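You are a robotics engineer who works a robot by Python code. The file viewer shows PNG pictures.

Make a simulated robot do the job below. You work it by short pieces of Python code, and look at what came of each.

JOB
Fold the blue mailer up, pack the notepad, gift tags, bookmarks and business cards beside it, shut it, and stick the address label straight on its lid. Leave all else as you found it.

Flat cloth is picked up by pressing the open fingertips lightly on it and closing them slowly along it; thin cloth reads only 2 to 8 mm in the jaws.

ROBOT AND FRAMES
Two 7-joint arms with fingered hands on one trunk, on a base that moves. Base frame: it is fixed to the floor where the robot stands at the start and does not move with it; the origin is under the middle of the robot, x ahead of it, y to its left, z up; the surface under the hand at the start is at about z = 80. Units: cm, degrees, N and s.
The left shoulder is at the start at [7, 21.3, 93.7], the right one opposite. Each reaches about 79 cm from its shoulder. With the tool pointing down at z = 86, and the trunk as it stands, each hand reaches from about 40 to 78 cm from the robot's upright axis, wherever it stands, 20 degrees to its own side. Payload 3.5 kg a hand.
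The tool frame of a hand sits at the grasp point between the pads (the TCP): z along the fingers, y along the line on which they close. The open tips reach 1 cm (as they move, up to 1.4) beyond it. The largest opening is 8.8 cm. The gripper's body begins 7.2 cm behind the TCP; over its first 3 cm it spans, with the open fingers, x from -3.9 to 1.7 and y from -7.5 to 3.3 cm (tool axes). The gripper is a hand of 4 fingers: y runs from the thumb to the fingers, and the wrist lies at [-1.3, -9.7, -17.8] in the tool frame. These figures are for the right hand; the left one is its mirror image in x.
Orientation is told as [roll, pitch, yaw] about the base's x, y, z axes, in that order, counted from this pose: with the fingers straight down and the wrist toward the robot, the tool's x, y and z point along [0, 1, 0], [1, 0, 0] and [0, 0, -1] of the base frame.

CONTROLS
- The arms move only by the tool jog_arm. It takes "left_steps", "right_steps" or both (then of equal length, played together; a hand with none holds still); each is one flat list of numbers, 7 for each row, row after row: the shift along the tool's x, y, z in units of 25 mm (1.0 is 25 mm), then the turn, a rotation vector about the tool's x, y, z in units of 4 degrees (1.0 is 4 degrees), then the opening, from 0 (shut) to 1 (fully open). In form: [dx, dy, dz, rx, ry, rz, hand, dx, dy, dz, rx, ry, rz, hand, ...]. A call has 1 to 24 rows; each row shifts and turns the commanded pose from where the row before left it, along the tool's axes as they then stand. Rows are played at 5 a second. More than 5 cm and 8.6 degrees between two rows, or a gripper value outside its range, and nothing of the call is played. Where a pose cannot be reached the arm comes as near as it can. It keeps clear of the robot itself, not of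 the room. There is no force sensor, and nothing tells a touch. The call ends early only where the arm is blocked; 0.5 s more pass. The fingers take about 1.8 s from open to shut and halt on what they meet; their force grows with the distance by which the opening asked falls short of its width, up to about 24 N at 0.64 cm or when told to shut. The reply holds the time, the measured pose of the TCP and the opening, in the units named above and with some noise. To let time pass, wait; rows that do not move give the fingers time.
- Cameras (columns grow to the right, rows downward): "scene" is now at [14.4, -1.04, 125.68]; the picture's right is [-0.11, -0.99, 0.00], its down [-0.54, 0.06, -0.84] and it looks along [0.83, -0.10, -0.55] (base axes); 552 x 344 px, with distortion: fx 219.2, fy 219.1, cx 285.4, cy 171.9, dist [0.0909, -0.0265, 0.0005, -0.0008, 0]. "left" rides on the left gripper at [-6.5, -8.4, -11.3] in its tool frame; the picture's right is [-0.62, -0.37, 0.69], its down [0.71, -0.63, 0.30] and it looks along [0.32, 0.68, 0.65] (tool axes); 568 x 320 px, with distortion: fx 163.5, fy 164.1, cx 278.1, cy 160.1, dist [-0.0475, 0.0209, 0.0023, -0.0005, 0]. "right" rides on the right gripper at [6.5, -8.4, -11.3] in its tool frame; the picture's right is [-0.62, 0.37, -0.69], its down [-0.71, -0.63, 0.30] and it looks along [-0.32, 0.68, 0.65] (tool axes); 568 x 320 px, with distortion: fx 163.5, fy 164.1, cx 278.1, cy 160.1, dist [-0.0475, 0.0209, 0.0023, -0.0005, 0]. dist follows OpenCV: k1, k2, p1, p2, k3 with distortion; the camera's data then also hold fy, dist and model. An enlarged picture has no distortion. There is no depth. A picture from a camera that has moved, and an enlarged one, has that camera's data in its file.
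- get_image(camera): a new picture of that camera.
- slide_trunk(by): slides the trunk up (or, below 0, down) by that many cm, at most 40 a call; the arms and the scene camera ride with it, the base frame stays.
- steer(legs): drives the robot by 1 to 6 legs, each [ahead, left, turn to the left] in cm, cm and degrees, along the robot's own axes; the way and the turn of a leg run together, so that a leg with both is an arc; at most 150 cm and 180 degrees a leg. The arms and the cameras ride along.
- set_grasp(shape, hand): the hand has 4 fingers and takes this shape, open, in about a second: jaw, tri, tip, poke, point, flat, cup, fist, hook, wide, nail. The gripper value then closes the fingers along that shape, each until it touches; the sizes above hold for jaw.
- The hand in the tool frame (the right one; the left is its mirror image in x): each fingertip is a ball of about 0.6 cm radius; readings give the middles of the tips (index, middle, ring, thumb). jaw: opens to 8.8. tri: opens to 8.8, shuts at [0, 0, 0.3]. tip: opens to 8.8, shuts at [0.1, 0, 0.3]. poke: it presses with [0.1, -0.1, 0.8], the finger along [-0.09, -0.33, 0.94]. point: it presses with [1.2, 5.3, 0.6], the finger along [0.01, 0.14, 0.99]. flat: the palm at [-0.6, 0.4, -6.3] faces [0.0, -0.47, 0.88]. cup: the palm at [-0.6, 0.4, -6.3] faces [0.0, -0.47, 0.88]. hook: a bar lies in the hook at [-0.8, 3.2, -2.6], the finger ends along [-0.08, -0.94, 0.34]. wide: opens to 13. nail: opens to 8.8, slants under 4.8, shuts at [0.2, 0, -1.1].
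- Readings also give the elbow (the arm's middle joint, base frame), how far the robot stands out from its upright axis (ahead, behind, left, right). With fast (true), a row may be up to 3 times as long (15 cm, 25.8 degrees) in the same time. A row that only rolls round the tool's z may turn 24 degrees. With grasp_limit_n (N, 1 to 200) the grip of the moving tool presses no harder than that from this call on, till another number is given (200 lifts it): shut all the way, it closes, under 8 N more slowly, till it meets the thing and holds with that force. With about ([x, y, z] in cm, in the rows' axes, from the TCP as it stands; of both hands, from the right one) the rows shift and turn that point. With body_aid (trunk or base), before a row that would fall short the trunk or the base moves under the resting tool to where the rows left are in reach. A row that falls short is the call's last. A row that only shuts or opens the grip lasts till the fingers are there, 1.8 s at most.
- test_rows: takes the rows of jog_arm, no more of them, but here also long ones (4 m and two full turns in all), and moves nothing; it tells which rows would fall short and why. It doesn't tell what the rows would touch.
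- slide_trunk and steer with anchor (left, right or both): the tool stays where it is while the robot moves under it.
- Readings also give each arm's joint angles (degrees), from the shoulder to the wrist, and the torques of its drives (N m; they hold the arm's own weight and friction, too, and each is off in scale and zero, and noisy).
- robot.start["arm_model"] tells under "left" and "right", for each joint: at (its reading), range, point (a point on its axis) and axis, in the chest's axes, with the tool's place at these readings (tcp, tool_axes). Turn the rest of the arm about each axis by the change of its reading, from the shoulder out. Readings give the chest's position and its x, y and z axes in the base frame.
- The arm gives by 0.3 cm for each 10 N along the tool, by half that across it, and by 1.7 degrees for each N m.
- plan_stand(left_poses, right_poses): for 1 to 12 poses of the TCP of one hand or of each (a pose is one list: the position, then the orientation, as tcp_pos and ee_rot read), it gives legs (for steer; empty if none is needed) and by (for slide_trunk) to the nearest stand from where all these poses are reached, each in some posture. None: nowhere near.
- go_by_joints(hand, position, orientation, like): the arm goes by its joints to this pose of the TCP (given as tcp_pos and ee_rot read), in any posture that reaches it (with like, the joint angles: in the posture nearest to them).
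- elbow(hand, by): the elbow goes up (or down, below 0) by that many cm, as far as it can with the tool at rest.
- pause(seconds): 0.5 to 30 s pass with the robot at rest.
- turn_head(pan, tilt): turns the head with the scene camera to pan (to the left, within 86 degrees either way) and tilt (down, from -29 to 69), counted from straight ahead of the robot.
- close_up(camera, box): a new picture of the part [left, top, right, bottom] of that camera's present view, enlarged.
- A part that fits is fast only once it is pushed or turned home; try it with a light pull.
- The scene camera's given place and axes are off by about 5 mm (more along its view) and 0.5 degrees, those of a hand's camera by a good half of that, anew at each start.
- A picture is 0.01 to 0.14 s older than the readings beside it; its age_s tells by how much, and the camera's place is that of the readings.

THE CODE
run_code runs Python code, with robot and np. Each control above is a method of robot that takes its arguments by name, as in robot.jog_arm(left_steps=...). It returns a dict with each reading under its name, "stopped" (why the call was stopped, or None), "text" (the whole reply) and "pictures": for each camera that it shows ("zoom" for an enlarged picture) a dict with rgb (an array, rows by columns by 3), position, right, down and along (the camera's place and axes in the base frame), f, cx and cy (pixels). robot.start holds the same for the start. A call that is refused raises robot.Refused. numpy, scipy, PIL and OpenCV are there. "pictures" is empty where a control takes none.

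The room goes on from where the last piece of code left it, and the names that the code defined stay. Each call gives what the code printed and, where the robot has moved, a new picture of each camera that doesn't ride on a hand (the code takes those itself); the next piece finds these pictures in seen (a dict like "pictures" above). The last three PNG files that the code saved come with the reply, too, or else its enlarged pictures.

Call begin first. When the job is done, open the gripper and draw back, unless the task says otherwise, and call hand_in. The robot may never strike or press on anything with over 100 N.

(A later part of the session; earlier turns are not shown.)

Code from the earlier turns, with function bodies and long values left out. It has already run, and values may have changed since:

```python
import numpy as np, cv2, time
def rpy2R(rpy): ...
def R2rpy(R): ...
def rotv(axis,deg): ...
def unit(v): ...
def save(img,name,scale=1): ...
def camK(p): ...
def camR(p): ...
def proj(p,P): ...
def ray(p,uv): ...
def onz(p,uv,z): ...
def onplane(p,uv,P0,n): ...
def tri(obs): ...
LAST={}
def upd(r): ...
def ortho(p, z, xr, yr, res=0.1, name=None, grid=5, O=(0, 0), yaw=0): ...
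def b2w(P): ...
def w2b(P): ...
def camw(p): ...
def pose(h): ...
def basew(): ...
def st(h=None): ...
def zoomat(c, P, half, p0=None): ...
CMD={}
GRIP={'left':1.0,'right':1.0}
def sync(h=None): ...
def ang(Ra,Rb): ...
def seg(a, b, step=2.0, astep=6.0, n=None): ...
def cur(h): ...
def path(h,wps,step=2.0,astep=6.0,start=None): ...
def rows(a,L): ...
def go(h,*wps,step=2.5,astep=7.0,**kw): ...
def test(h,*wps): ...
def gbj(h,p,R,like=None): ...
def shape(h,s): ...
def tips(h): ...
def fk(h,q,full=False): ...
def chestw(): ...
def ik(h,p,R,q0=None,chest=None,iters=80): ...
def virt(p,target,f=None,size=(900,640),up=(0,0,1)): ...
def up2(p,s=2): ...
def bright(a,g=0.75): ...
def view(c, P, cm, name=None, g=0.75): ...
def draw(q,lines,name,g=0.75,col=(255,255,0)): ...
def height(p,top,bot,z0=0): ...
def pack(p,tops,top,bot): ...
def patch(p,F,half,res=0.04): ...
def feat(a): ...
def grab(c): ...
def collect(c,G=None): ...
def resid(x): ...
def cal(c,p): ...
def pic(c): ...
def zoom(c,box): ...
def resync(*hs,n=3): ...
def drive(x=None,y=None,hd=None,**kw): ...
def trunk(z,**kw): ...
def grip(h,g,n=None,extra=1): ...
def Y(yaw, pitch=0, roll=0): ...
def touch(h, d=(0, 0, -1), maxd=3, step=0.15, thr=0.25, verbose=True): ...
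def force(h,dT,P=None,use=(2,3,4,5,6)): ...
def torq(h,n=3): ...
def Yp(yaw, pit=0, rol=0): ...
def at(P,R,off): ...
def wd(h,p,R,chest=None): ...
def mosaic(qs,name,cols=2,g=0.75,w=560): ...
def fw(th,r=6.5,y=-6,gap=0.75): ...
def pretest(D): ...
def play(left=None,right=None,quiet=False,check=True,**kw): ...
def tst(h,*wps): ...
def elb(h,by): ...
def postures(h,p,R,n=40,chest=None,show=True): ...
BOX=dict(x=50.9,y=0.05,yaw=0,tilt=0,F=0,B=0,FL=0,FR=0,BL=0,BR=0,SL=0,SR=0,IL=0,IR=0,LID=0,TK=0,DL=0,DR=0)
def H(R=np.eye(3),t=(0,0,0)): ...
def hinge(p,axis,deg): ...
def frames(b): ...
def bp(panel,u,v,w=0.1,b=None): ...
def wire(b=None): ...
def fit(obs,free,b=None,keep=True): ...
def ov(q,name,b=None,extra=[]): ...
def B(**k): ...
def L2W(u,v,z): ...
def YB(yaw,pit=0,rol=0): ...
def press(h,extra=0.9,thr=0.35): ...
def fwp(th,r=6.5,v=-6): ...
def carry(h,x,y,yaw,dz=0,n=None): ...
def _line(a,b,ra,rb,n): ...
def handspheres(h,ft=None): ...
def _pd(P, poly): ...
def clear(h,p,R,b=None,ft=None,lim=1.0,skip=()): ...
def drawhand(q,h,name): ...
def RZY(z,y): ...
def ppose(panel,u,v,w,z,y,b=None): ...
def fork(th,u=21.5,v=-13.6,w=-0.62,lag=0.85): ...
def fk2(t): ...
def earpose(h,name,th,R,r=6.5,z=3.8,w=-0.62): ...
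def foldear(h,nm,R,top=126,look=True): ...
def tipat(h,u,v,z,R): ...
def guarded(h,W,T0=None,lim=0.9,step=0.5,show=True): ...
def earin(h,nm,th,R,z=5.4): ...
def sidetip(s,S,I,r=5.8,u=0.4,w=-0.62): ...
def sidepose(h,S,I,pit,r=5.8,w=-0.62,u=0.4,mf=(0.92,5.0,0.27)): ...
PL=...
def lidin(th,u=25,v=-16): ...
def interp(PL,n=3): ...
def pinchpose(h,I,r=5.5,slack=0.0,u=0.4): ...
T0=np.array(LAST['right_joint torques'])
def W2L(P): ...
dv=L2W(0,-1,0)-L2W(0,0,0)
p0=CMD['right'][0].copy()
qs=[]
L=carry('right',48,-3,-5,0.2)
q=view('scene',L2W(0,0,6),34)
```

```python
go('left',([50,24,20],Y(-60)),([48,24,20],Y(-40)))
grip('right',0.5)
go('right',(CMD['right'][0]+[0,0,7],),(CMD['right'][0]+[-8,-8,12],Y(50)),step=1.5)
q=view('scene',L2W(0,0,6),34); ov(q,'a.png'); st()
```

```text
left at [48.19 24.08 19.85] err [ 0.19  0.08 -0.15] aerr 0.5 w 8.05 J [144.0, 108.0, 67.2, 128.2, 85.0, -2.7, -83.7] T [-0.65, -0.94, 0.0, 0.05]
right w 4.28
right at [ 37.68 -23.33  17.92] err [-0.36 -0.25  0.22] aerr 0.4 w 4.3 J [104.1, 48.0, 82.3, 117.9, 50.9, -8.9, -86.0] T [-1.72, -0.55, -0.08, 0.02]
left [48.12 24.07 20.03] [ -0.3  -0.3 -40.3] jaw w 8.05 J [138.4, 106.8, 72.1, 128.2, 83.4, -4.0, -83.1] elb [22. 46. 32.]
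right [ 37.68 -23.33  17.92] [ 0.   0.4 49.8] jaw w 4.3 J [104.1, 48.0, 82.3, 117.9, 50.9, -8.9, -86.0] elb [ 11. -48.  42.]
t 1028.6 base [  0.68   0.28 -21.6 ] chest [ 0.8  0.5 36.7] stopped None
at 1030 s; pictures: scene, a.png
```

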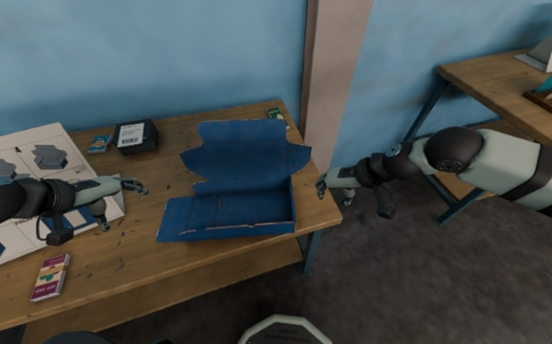

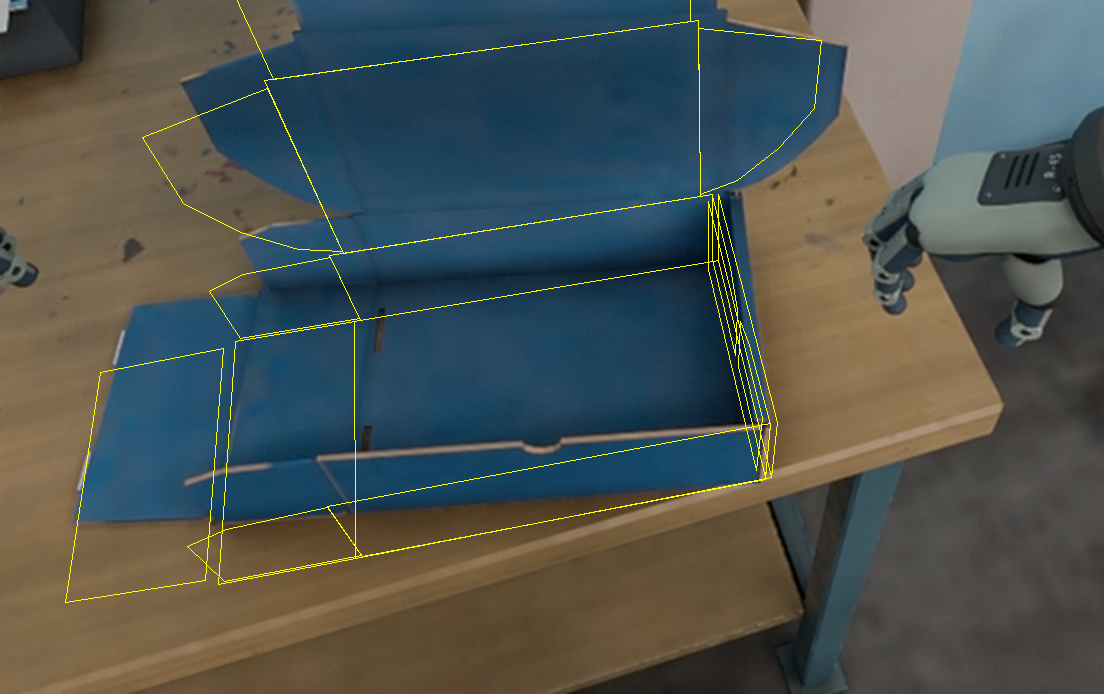

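```python
fit([(q,'IL',7.55,28.95,(134,304)),(q,'IL',-7.55,28.95,(77,521)),(q,'F',-16,12.2,(317,459)),(q,'F',-16,-12.2,(763,426)),(q,'DR',29,-18.45,(846,46)),(q,'DL',29,18.45,(182,81)),(q,'BL',14.3,20,(240,238)),(q,'FL',-14.3,20,(185,483))],['x','y','yaw','LID','B','F'])
drive(x=-5,y=-3,hd=0)
upd(robot.turn_head(pan=0,tilt=52))
gbj('left',[42,26,22],Y(-30),like=[130,50,40,120,35,10,-60]); resync('left')
go('right',(L2W(-8.2,-5,14),YB(0),0.4),(L2W(-8.2,-5,5.3),))
grip('right',0,n=20,extra=2); st()
L=carry('right',46.5,0,40,0.2); print(pretest({'right':L}))
q=view('scene',L2W(0,0,6),34); ov(q,'a.png')
```

```text
{'x': 49.47, 'y': -3.61, 'yaw': -11.82, 'LID': -0.29, 'B': 89.85, 'F': 88.27} res [1.2 2.4 2.8 2.7 2.1 1.7 0.1 2. ]
base [-5.44 -3.29  0.6 ] None
left [41.98 25.87 22.04] [ -0.1   0.1 -29.9] jaw w 8.05 J [145.1, 67.8, 41.7, 116.5, 49.1, -8.2, -70.6] elb [10. 45. 46.]
t 1040.7 base [-5.45 -3.29  0.6 ] chest [-4.9 -2.6 36.5] stopped None
right at [40.42 -6.88  5.37] err [ 0.   -0.05  0.07] aerr 0.2 w 3.42 J [109.9, -1.8, 50.9, 111.7, 66.6, 26.0, 34.7] T [-1.84, 0.28, 0.17, 0.0]
right w 0.0
left [41.97 25.92 22.02] [ -0.1   0.  -29.9] jaw w 8.05 J [145.2, 67.9, 41.8, 116.7, 49.2, -8.2, -70.5] elb [10. 45. 46.]
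right [40.41 -6.87  5.36] [ -0.2   0.2 -11.8] jaw w 0.0 J [109.9, -1.9, 50.9, 111.7, 66.6, 26.0, 34.6] elb [ 30. -21.  45.]
t 1050.8 base [-5.45 -3.29  0.6 ] chest [-4.8 -2.7 36.6] stopped None
(True, 'every row is in reach (of 24)')
at 1053 s; pictures: scene, a.png
```

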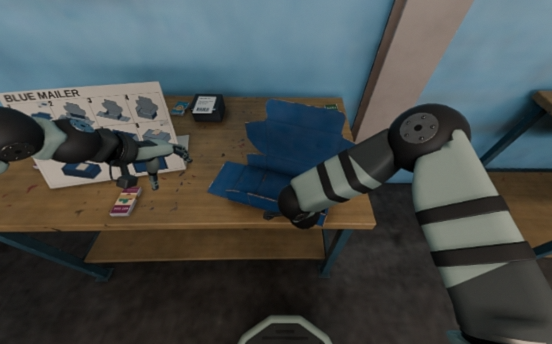

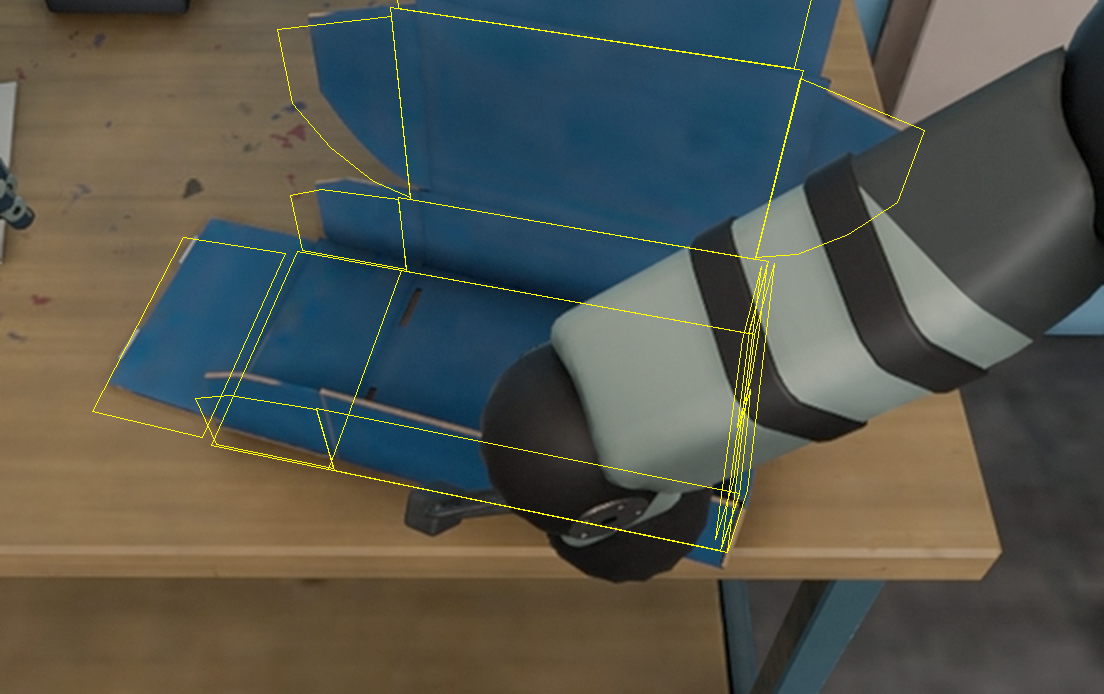

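```python
go('left',([33,38,22],Y(-20)))
play(right=carry('right',46.8,0,44,0.15)); BOX.update(x=46.8,y=0,yaw=44)
grip('right',0.4)
go('right',(CMD['right'][0]+[0,0,7],),(CMD['right'][0]+[0,-14,13],Y(40)),step=1.5)
q=view('scene',L2W(0,4,6),36); ov(q,'a.png'); st()
```

```text
left at [33.05 38.12 21.94] err [ 0.05  0.12 -0.06] aerr 0.4 w 8.05 J [149.4, 100.4, 60.9, 118.9, 83.1, -5.5, -87.4] T [-1.08, -1.01, 0.04, 0.05]
right at [44.32 -9.31  5.34] err [-0.05 -0.01 -0.11] aerr 0.2 w 0.0 J [112.5, 23.6, 36.4, 108.2, 12.0, 13.8, -57.4] T [-1.57, -0.6, 0.0, -0.03]
right w 3.53
right at [ 44.39 -23.31  18.32] err [ 0.01 -0.01 -0.13] aerr 0.2 w 3.49 J [140.8, 47.7, 28.4, 115.3, 23.4, -7.2, -65.4] T [-3.52, -0.5, 0.05, 0.06]
left [33.03 38.08 21.97] [ -0.1   0.  -20.4] jaw w 8.05 J [144.2, 99.5, 65.8, 118.6, 82.3, -6.4, -87.3] elb [ 1. 48. 34.]
right [ 44.39 -23.31  18.32] [ 0.   0.  40.2] jaw w 3.49 J [140.8, 47.7, 28.4, 115.3, 23.4, -7.2, -65.4] elb [ 17. -45.  51.]
t 1073.0 base [-5.45 -3.29  0.6 ] chest [-5.  -2.8 36.8] stopped None
at 1074 s; pictures: scene, a.png
```

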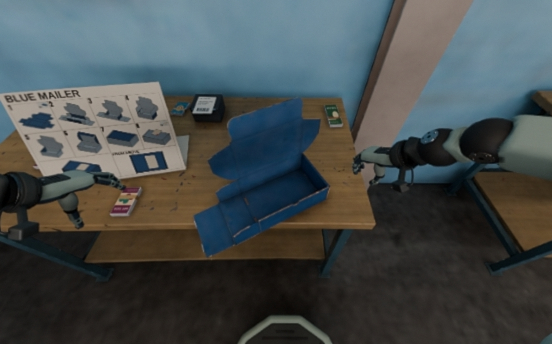

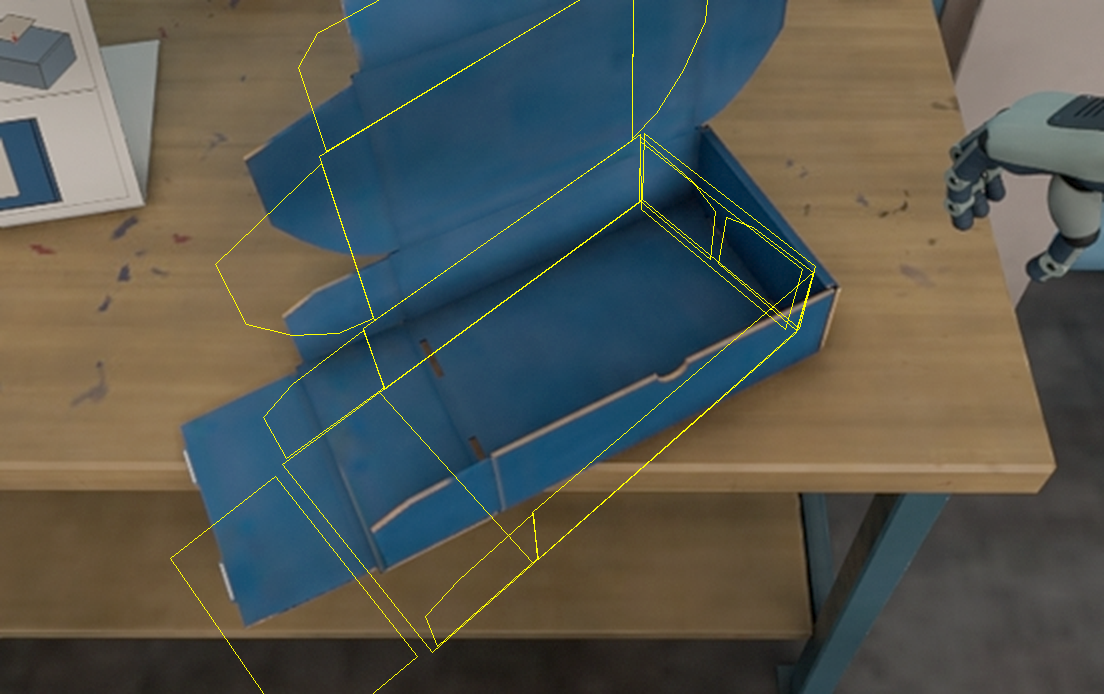

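```python
fit([(q,'IL',7.55,28.95,(181,427)),(q,'IL',-7.55,28.95,(245,626)),(q,'F',-16,12.2,(491,457)),(q,'F',-16,-12.2,(835,288)),(q,'DL',29,18.45,(245,160)),(q,'BL',14.3,20,(283,317)),(q,'FL',-14.3,20,(373,529))],['x','y','yaw','LID','B','F'])
go('right',(L2W(-8.2,-3,15),YB(4),0.4),(L2W(-8.2,-3,5.3),))
grip('right',0,n=20,extra=2)
play(right=carry('right',46.5,0,BOX['yaw']+20,0.1))
grip('right',0.4)
go('right',(CMD['right'][0]+[0,0,7],),(CMD['right'][0]+[0,-14,13],Y(40)),step=1.5)
BOX.update(x=46.8,y=0,yaw=42)
drive(x=-1,y=-7,hd=20)
upd(robot.turn_head(pan=-5,tilt=52))
q=view('scene',L2W(0,4,6),36); ov(q,'a.png'); st()
```

```text
{'x': 48.95, 'y': -1.01, 'yaw': 29.71, 'LID': -0.85, 'B': 90.05, 'F': 89.11} res [1.1 0.8 2.6 2.9 0.3 0.4 0.6]
right at [43.37 -7.67  4.92] err [ 0.05  0.01 -0.38] aerr 0.5 w 3.49 J [112.9, 18.2, 37.3, 111.4, 17.1, 22.7, -41.8] T [-1.5, -0.46, 0.24, 0.06]
right w 0.02
right at [43.5  -8.12  5.21] err [ 0.01  0.07 -0.19] aerr 0.1 w 0.02 J [113.4, 22.1, 34.0, 107.2, 6.6, 7.5, -64.8] T [-2.18, -0.55, 0.0, 0.04]
right w 3.35
right at [ 43.5  -22.37  18.34] err [ 0.01 -0.17 -0.06] aerr 0.1 w 3.35 J [143.9, 44.1, 23.8, 118.1, 19.1, -6.1, -61.7] T [-3.55, -0.54, 0.06, 0.02]
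base [-0.63 -6.72 19.6 ] None
left [21.79 44.77 21.9 ] [-0.1 -0.1 -1.3] jaw w 8.05 J [144.2, 99.4, 65.9, 118.6, 82.5, -6.5, -87.2] elb [-12.  44.  34.]
right [51.57 -8.72 18.27] [ 0.2  0.1 59.2] jaw w 3.35 J [143.8, 44.0, 23.9, 118.0, 19.1, -6.1, -61.7] elb [ 34. -38.  53.]
t 1099.9 base [-0.64 -6.71 19.6 ] chest [-0.6 -6.3 36.7] stopped None
at 1101 s; pictures: scene, a.png
```

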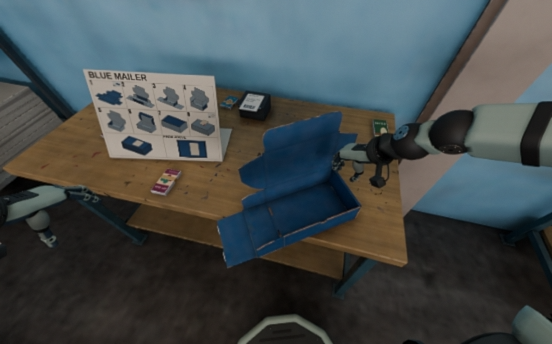

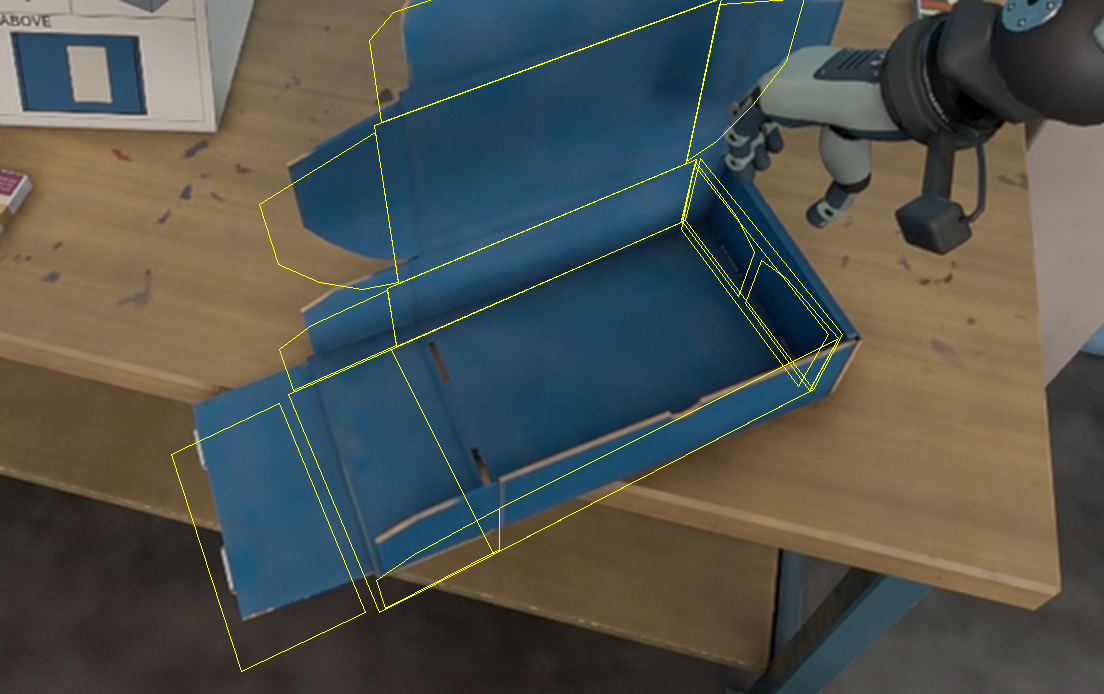

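```python
fit([(q,'IL',7.55,28.95,(193,406)),(q,'IL',-7.55,28.95,(244,619)),(q,'F',-16,12.2,(499,479)),(q,'F',-16,-12.2,(855,339)),(q,'DL',29,18.45,(287,165)),(q,'BL',14.3,20,(302,311)),(q,'FL',-14.3,20,(376,542))],['x','y','yaw','LID','B','F'])
grip('right',1.0,n=200)
Ph,Rh_=L2W(-1.2,-4.2,1.7),YB(65)
print(clear('right',Ph,Rh_,lim=1.5), wd('right',Ph,Rh_))
go('right',(Ph+[0,0,13],Rh_),(Ph,))
press('right',1.1)
shape('left','point'); upd(robot.pause(seconds=1))
Re=YB(-90,18)
p,R=tipat('left',-10.5,24,7,Re); print(wd('left',p,R))
gbj('left',p+[0,0,6],R,like=[66,70,75,120,10,0,-120]); resync('left')
for nm in('FL','BL'):
    for th in(0,60,120):
        p,R=earpose('left',nm,th,Re,z=1.4); print(nm,th,round(wd('left',p,R)),clear('left',p,R,B(**{'FL':92,nm:th}),lim=.6))
q=view('scene',L2W(0,8,4),24); ov(q,'a.png')
```

```text
{'x': 48.05, 'y': -0.9, 'yaw': 37.13, 'LID': 0.07, 'B': 89.15, 'F': 89.91} res [1.3 1.2 2.3 1.7 0.  0.5 2.5]
right w 8.67
{'base:middle': 0.6, 'base:thumb': 0.8, 'base:ring': 0.8, 'base:index': 0.6, 'table:middle': 0.8, 'table:thumb': 1.0, 'table:ring': 1.0, 'table:index': 0.8} 44.62076360210072
right at [49.51 -4.79  1.7 ] err [-0.12  0.18  0.  ] aerr 0.3 w 8.67 J [108.3, 31.7, 25.5, 93.9, -2.2, -23.7, -101.4] T [-1.75, -0.59, -0.08, 0.02]
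right press [49.49 -4.74  0.98] F+ [-1.93 -4.4  17.42] tipz [0.79 0.83 1.01 0.78]
27.708522951975823
left [22.9  16.37 11.62] [ -0.1 -17.9 -52.6] point w 8.07 J [117.9, 85.8, 42.2, 144.9, 24.6, -4.0, -111.3] elb [-7. 45. 35.]
t 1120.3 base [-0.64 -6.71 19.6 ] chest [-0.9 -6.5 35.5] stopped None
FL 0 32 {'FL:index': -0.1}
FL 60 37 {'FL:index': 0.0}
FL 120 39 {'FL:index': 0.0}
BL 0 47 {'BL:index': -0.0}
BL 60 42 {'BL:index': 0.0}
BL 120 43 {'BL:index': -0.0}
at 1124 s; pictures: scene, a.png
```

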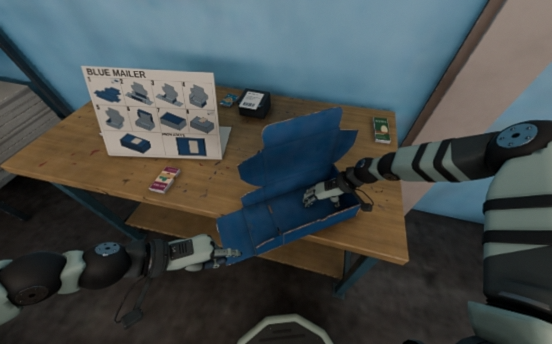

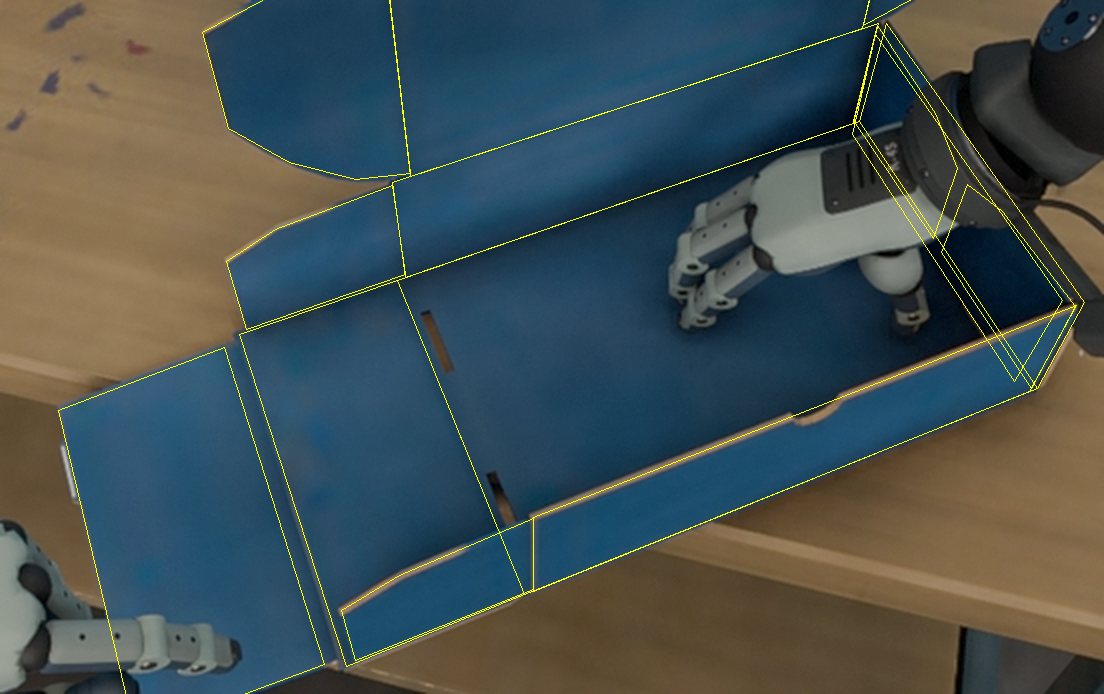

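```python
go('left',tipat('left',-10.5,22,4,Re),earpose('left','FL',0,Re,z=1.4,w=-1.6),step=1.5)
T0=torq('left',1)
ok=guarded('left',[earpose('left','FL',t,Re,z=1.4) for t in (0,6,12,20,32,46,60,75,90,104,118)],T0,lim=0.8,show=False)
go('left',*[earpose('left','FL',t,Re,z=1.4) for t in ((108,98,88,78,70) if ok else ())],step=1)
q=view('scene',L2W(0,12,4),18); ov(q,'a.png',B(FL=91))
if ok:
    go('left',tipat('left',-1,22.5,4,Re),tipat('left',10,23,3.5,Re),earpose('left','BL',0,Re,z=1.4,w=-1.6),step=1.5)
    T0=torq('left',1)
    ok=guarded('left',[earpose('left','BL',t,Re,z=1.3) for t in (0,6,12,20,32,46,60,75,90,104,117)],T0,lim=0.8)
    if ok: go('left',*[earpose('left','BL',t,Re,z=1.4) for t in (108,98,88,78,70)],step=1)
    q=view('scene',L2W(0,12,4),18); ov(q,'b.png',B(FL=91,BL=91))
```

```text
left at [26.85 13.02 -0.12] err [0.08 0.17 0.04] aerr 0.1 w 8.07 J [65.6, 64.4, 67.3, 125.4, 5.6, 4.8, -127.7] T [2.23, -1.05, -0.48, -0.01]
left at [35.14 14.46 -0.09] err [0.14 0.   0.04] aerr 0.2 w 8.06 J [71.3, 54.5, 70.5, 110.9, 10.0, -2.7, -119.5] T [1.25, -1.05, -0.31, 0.05]
left at [42.72 24.74 -0.08] err [0.12 0.02 0.09] aerr 0.1 w 8.06 J [74.8, 48.8, 71.9, 82.5, 13.9, -26.8, -120.1] T [-0.07, -1.07, -0.23, 0.01]
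0 [-0.03 -0.12 -0.02] err [0.07 0.16 0.14]
1 [-0.02 -0.13  0.01] err [0.22 0.19 0.18]
2 [-0.02 -0.13  0.  ] err [0.31 0.18 0.16]
3 [ 0.03 -0.17  0.01] err [0.34 0.2  0.23]
4 [ 0.04 -0.32 -0.03] err [ 0.27 -0.06  0.31]
5 [-0.03 -0.27 -0.02] err [0.23 0.06 0.13]
6 [-0.11 -0.28 -0.02] err [0.12 0.02 0.14]
7 [-0.24 -0.06  0.  ] err [0.12 0.05 0.31]
8 [-0.32 -0.07 -0.03] err [0.21 0.06 0.11]
9 [-0.36  0.01  0.02] err [0.21 0.13 0.12]
10 [-0.29  0.12 -0.02] err [0.14 0.05 0.19]
left at [38.97 17.22  0.35] err [0.16 0.06 0.28] aerr 0.2 w 8.06 J [72.5, 51.5, 73.1, 101.3, 12.8, -10.0, -118.4] T [0.99, -1.02, -0.31, -0.02]
at 1186 s; pictures: scene, a.png, b.png
```

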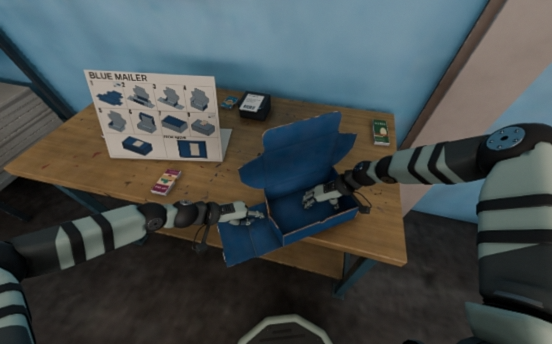

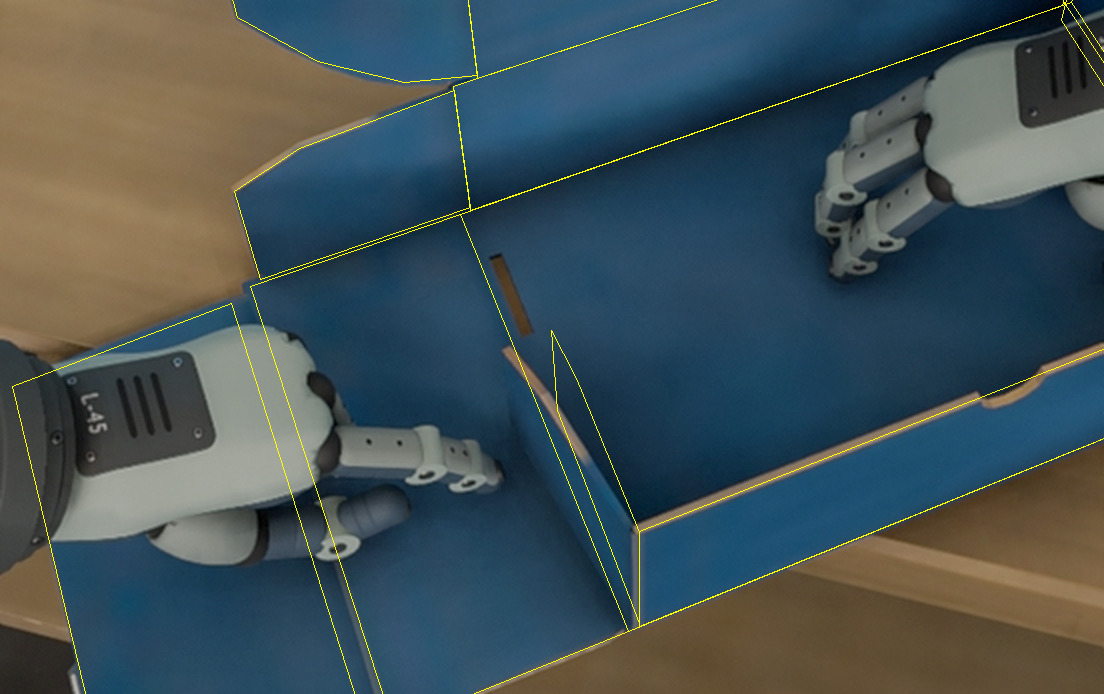

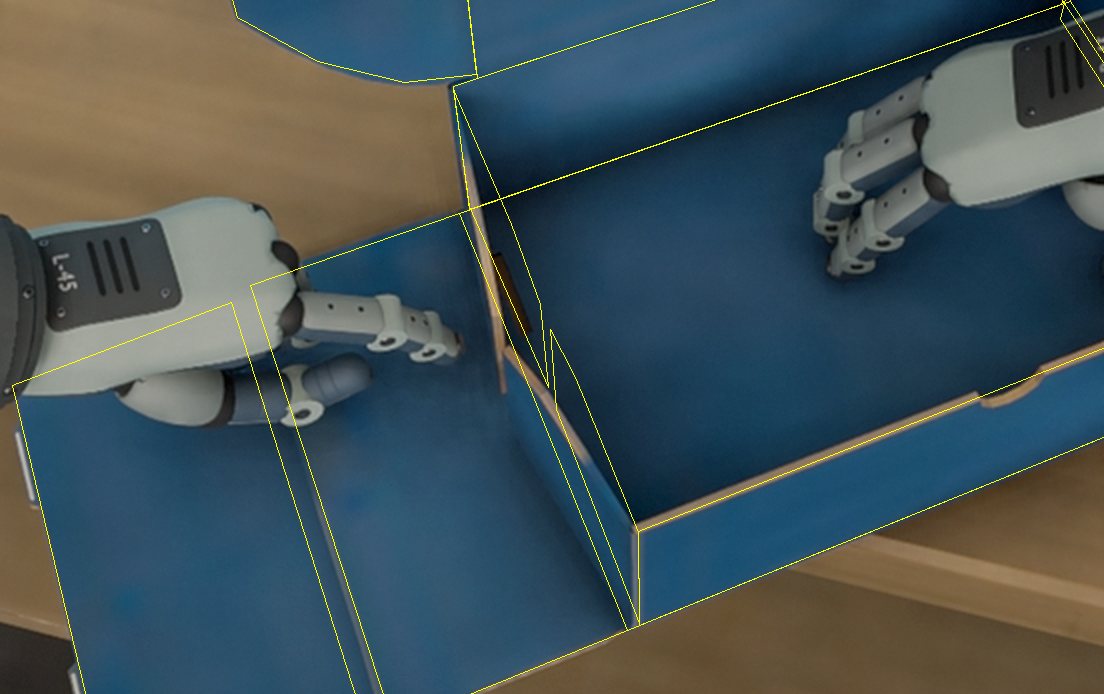

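```python
go('left',*[earpose('left','BL',t,Re,z=1.6) for t in (78,90,100,110,120,127,115,100,88,78,70)],step=0.7)
go('left',*[earpose('left','FL',t,Re,z=1.6) for t in (70,80,90,100,110,120,127,115,100,88,78,70)],step=0.7)
go('left',tipat('left',0,34,5,Re),step=2)
q=view('scene',L2W(0,12,4),18); ov(q,'a.png',B(FL=90,BL=90))
shape('left','jaw'); upd(robot.pause(seconds=1)); print(LAST['left_fingertips'])
q=view('left',L2W(3,13,10),16); ov(q,'b.png',B(FL=90,BL=90),extra=[[L2W(7.8,12.6,8),L2W(7.55,12.6,16.3)]])
for S,I,pit in PL:
    p,R=sidepose('left',S,I,pit); print(S,I,round(wd('left',p,R)),clear('left',p,R,B(SL=S,IL=I,FL=90,BL=90),lim=1.5))
print(tst('left',sidepose('left',0,0,65,r=11,w=-2),*[sidepose('left',*a) for a in PL]))
```

```text
left at [38.87 17.15  0.31] err [ 0.06 -0.13  0.25] aerr 0.2 w 0.01 J [73.5, 51.5, 72.0, 101.4, 12.3, -10.3, -117.9] T [0.6, -1.03, -0.36, 0.0]
left at [35.06 14.27  0.2 ] err [ 0.08 -0.22  0.15] aerr 0.2 w 0.01 J [71.5, 54.3, 70.6, 111.2, 10.1, -2.2, -119.2] T [1.32, -1.04, -0.29, 0.05]
left at [25.7  30.87  3.57] err [ 0.24 -0.06  0.17] aerr 0.2 w 0.01 J [80.3, 83.4, 67.5, 109.4, 21.7, -29.9, -132.6] T [0.22, -0.69, -0.32, 0.06]
[[-0.48, 4.87, 0.21], [0.85, 5.03, 0.3], [2.34, 5.0, 0.07], [-0.01, -5.05, 0.14]]
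0 0 53 {'IL:middle': -0.2, 'IL:ring': -0.2, 'IL:index': -0.3}
10 20 48 {'IL:middle': -0.0, 'IL:ring': -0.0, 'IL:index': 0.1}
30 24 42 {'IL:middle': -0.0, 'IL:ring': 0.1, 'IL:index': 0.1}
50 24 37 {'IL:middle': -0.0, 'IL:ring': 0.1, 'IL:index': 0.1}
70 24 35 {'IL:middle': -0.0, 'IL:ring': 0.1, 'IL:index': 0.1}
90 24 35 {'IL:middle': -0.0, 'IL:ring': 0.2, 'IL:index': 0.1}
90 50 36 {'IL:middle': -0.0, 'IL:ring': 0.2, 'IL:index': 0.1}
90 70 37 {'IL:middle': -0.0, 'IL:ring': 0.2, 'IL:index': 0.1}
90 90 38 {'IL:middle': -0.0, 'IL:ring': 0.2, 'IL:index': 0.1}
90 110 39 {'IL:middle': -0.0, 'IL:ring': 0.2, 'IL:index': 0.0}
90 125 40 {'IL:middle': -0.0, 'IL:ring': 0.2, 'IL:index': -0.0}
(True, 'every row is in reach (of 24)')
at 1211 s; pictures: scene, a.png, b.png
```

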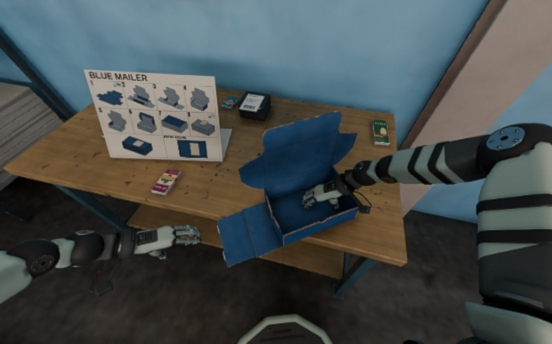

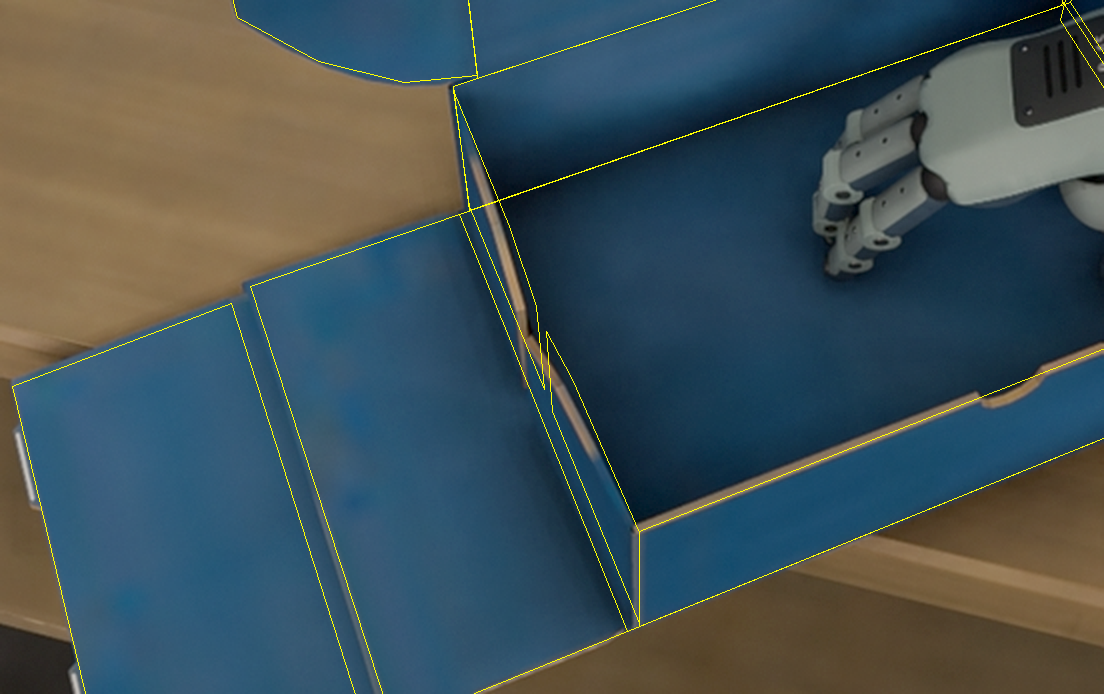

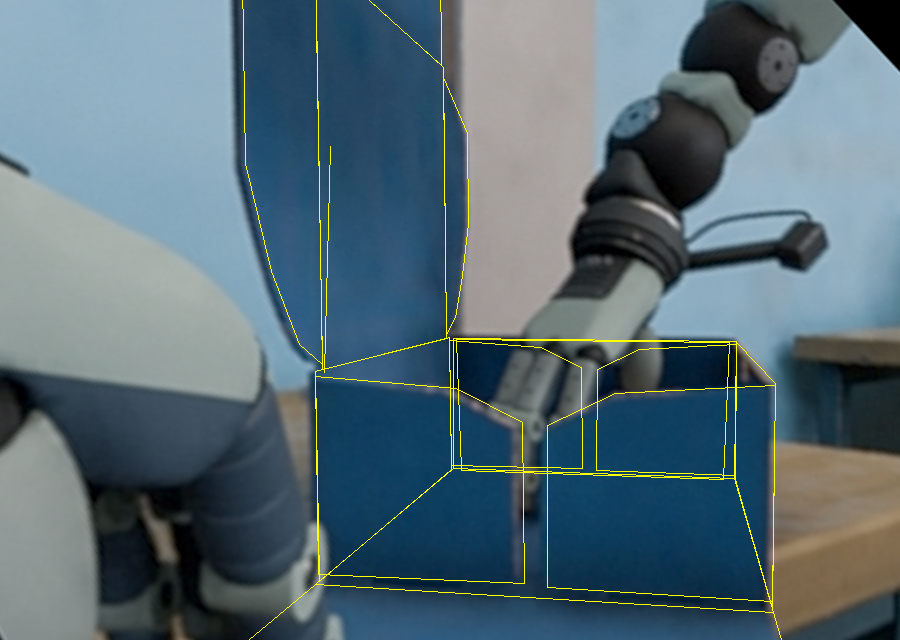

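```python
BOX.update(FL=88,BL=88)
p,R=sidepose('left',0,0,65,r=11.5,w=-2)
go('left',(p+[0,0,7],R),(p,),sidepose('left',0,0,65,w=-1.6),step=2)
go('left',sidepose('left',*PL[0]),*[sidepose('left',*a) for a in interp(PL[:3])],step=0.8,astep=3)
q=view('scene',L2W(0,12,6),24); ov(q,'a.png',B(SL=30,IL=24))
T0=np.array(LAST['left_joint torques'])
ok=guarded('left',[sidepose('left',*a) for a in interp(PL[2:7],2)],T0,lim=1.3)
q=view('scene',L2W(0,10,6),20); ov(q,'b.png',B(SL=90,IL=50))
if ok: ok=guarded('left',[sidepose('left',*a) for a in interp(PL[6:9],2)],T0,lim=1.3)
q=view('scene',L2W(0,10,6),20); ov(q,'c.png',B(SL=90,IL=90)); st('left')
```

```text
left at [30.04 22.16 -5.87] err [ 0.13 -0.03  0.15] aerr 0.3 w 8.76 J [19.9, 36.8, 102.9, 47.3, -57.2, -77.6, -97.7] T [0.96, -0.99, -0.02, 0.03]
left at [31.27 20.52  4.98] err [ 0.07  0.02 -0.05] aerr 0.2 w 8.77 J [64.7, 64.6, 55.5, 100.4, -37.6, -40.2, -116.6] T [1.06, -1.37, -0.5, 0.06]
0 [ 0.14  0.13 -0.07] err [ 0.15 -0.06  0.15]
1 [ 0.12 -0.02  0.01] err [ 0.12 -0.06  0.15]
2 [-0.01  0.13 -0.08] err [ 0.13 -0.01  0.09]
3 [ 0.03  0.22 -0.07] err [ 0.14 -0.04  0.05]
4 [-0.07  0.13 -0.04] err [ 0.06 -0.09  0.13]
5 [-0.14  0.47 -0.08] err [ 0.23 -0.09  0.12]
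6 [-0.11  0.56  0.02] err [0.16 0.01 0.19]
7 [0.16 0.48 0.01] err [ 0.09 -0.16  0.25]
0 [ 0.29  0.74 -0.04] err [ 0.22 -0.12  0.3 ]
1 [0.37 0.54 0.  ] err [ 0.15 -0.04  0.17]
2 [ 0.53  0.58 -0.08] err [ 0.18 -0.13  0.25]
3 [ 0.68  0.65 -0.02] err [ 0.13 -0.08  0.25]
left [40.98  7.67  9.44] [  0.4  -3.1 -53.1] jaw w 8.8 J [105.1, 28.2, 59.9, 110.7, 24.5, 1.5, -81.7] elb [20. 36. 42.]
t 1247.9 base [-0.64 -6.71 19.6 ] chest [-0.8 -6.5 36.1] stopped None
at 1249 s; pictures: scene, a.png, b.png, c.png
```

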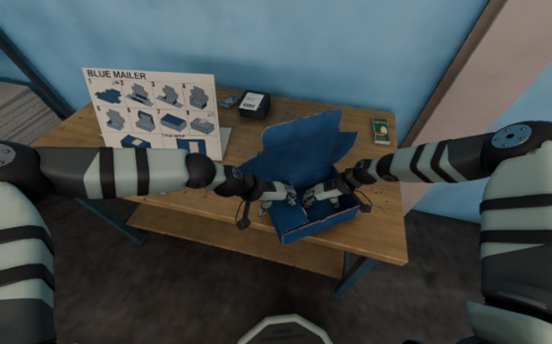

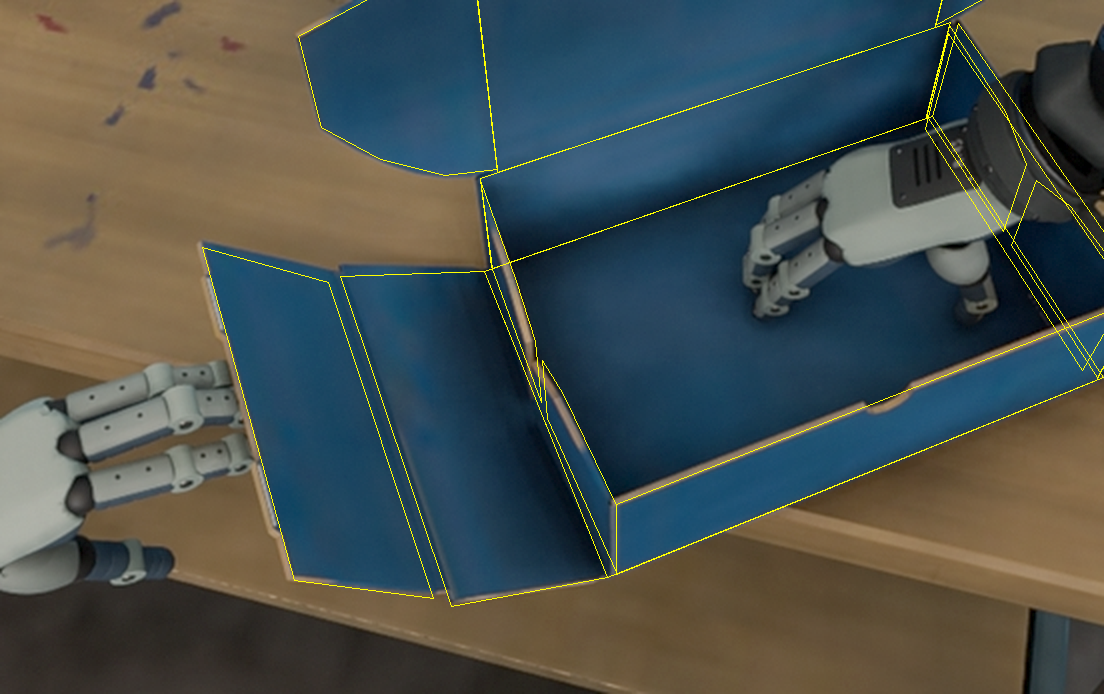

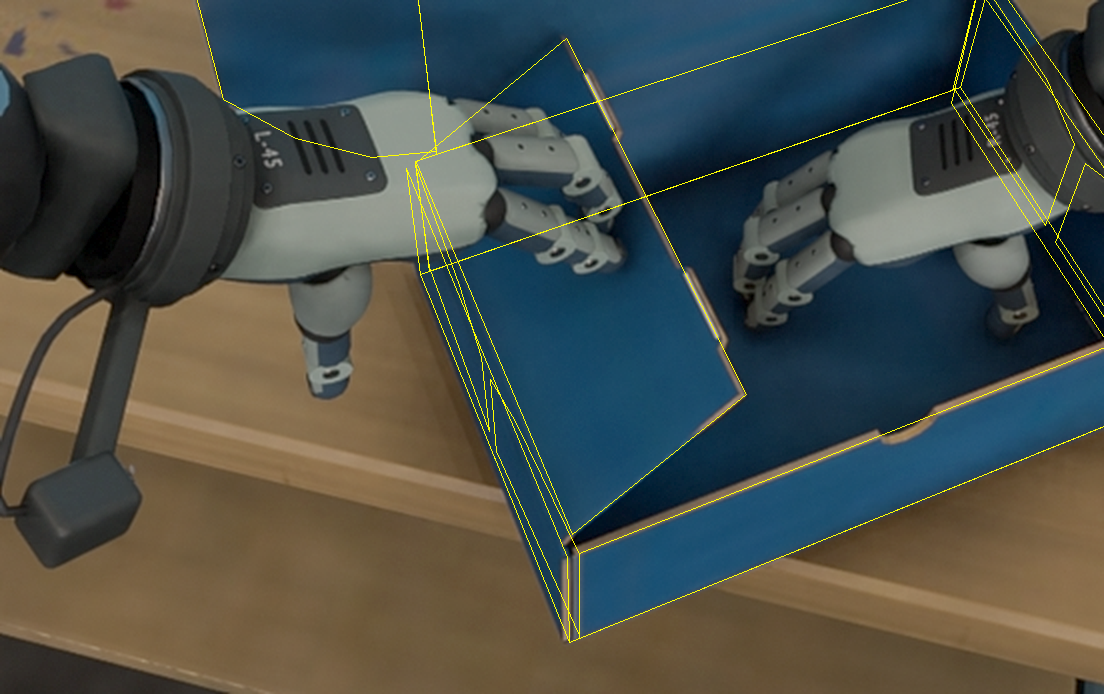

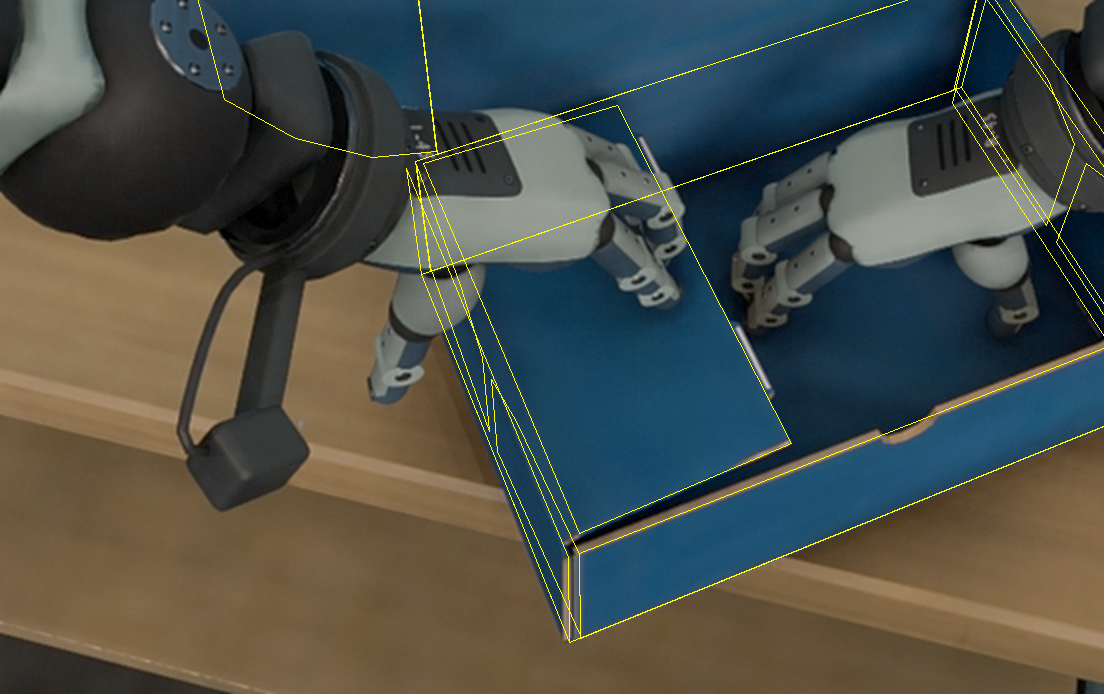

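```python
T0=np.array(LAST['left_joint torques'])
ok=guarded('left',[pinchpose('left',I,slack=sl,r=r_) for I,sl,r_ in((96,2,5.5),(104,1.2,5.5),(112,.6,5.5),(120,.3,5.5),(128,.1,5.4),(136,0,5.3),(143,0,5.2),(150,0,5.1),(157,0,4.9),(164,0,4.7))],T0,lim=1.3,step=0.3)
print(W2L(CMD['left'][0]),GRIP['left'],W2L(tips('left')))
qs=[view('right',L2W(4,11,1),4)]
if ok:
    go('left',(L2W(-0.5,11.75,4.0),None,0.2),step=0.2,quiet=True)
    grip('left',0,n=200,extra=3); print(W2L(tips('left'))[:,1],(np.array(LAST['left_joint torques'])-T0)[4:]); qs.append(view('right',L2W(4,11,1),4))
    for v in (12.0,12.25):
        go('left',(L2W(-0.5,v,4.0),),step=0.15,quiet=True)
        print(v,W2L(tips('left'))[:,1],(np.array(LAST['left_joint torques'])-T0)[4:]); qs.append(view('right',L2W(4,11,1),4))
mosaic(qs,'a.png',g=.55)
```

```text
0 [-0.35 -0.12  0.02] err [ 0.11 -0.23  0.22]
1 [ 0.04 -0.12 -0.06] err [ 0.14 -0.2   0.15]
2 [-0.69  0.14 -0.09] err [0.02 0.13 0.16]
3 [ 0.08 -0.17  0.  ] err [ 0.17 -0.01  0.16]
4 [-0.68 -0.08  0.01] err [-0.13  0.01  0.17]
5 [ 0.22 -0.27  0.  ] err [ 0.03 -0.05  0.2 ]
6 [-0.18  0.04 -0.01] err [ 0.23 -0.16  0.09]
7 [ 0.02 -0.15 -0.02] err [0.15 0.02 0.1 ]
8 [-0.68 -0.04  0.03] err [-0.03  0.12  0.18]
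9 [-0.55 -0.09  0.  ] err [0.09 0.01 0.18]
[-0.52 11.57  4.02] 0.2696425222931171 [[-0.99  9.88  3.86]
 [ 0.46  9.83  3.99]
 [ 1.84  9.81  4.21]
 [-0.43 13.12  4.11]]
left w 1.79
[10.32 10.18 10.3  13.27] [-0.21 -0.02 -0.03]
12.0 [10.37 10.43 10.34 13.12] [ 0.16 -0.32  0.02]
12.25 [10.79 10.75 10.72 13.31] [ 0.44 -0.68  0.  ]
at 1282 s; pictures: scene, a.png
```

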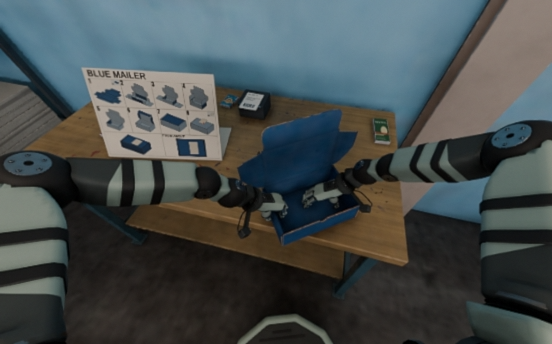

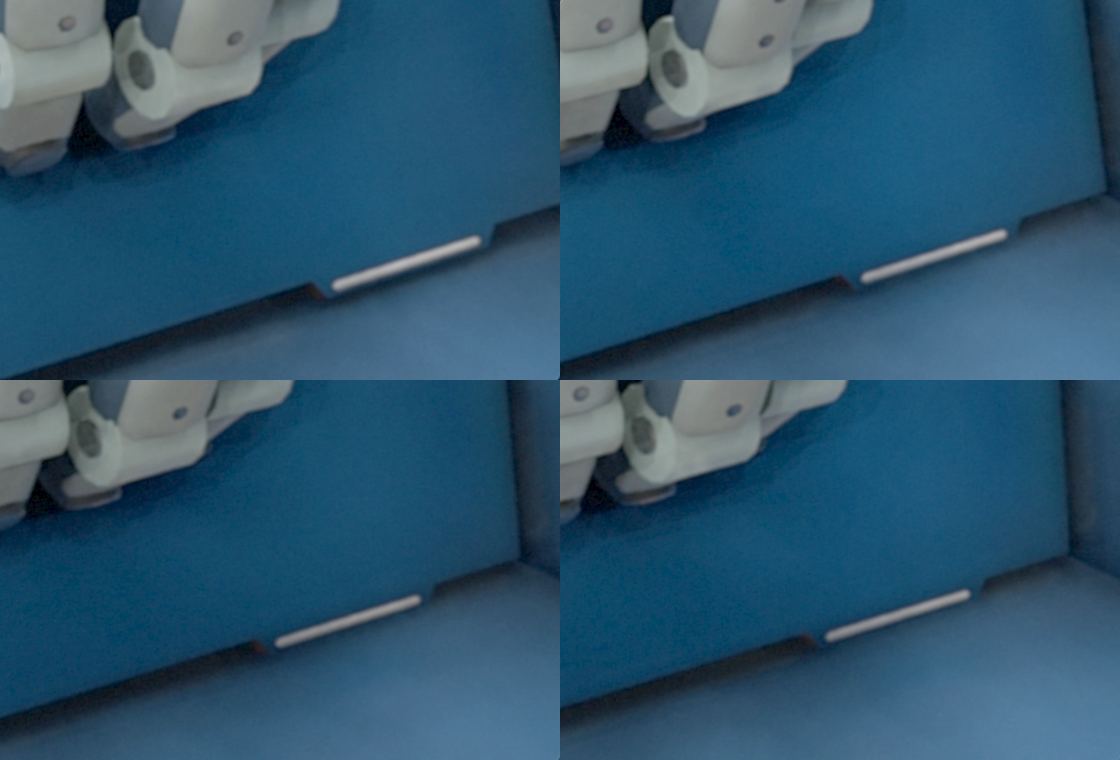

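```python
qs=[]
for v in (12.45,12.65,12.85,13.05):
    go('left',(L2W(-0.5,v,4.0),),step=0.15,quiet=True)
    l=W2L(tips('left'))[:,1]; print(v,l,(np.array(LAST['left_joint torques'])-T0)[4:]); qs.append(view('right',L2W(4,11,1),4))
    if l[3]-l[:3].mean()<1.75: break
mosaic(qs,'a.png',g=.55)
```

```text
12.45 [11.01 10.89 10.9  13.03] [ 0.5  -0.62  0.05]
12.65 [11.46 11.47 11.38 13.16] [ 0.16 -0.92  0.  ]
at 1289 s; pictures: scene, a.png
```

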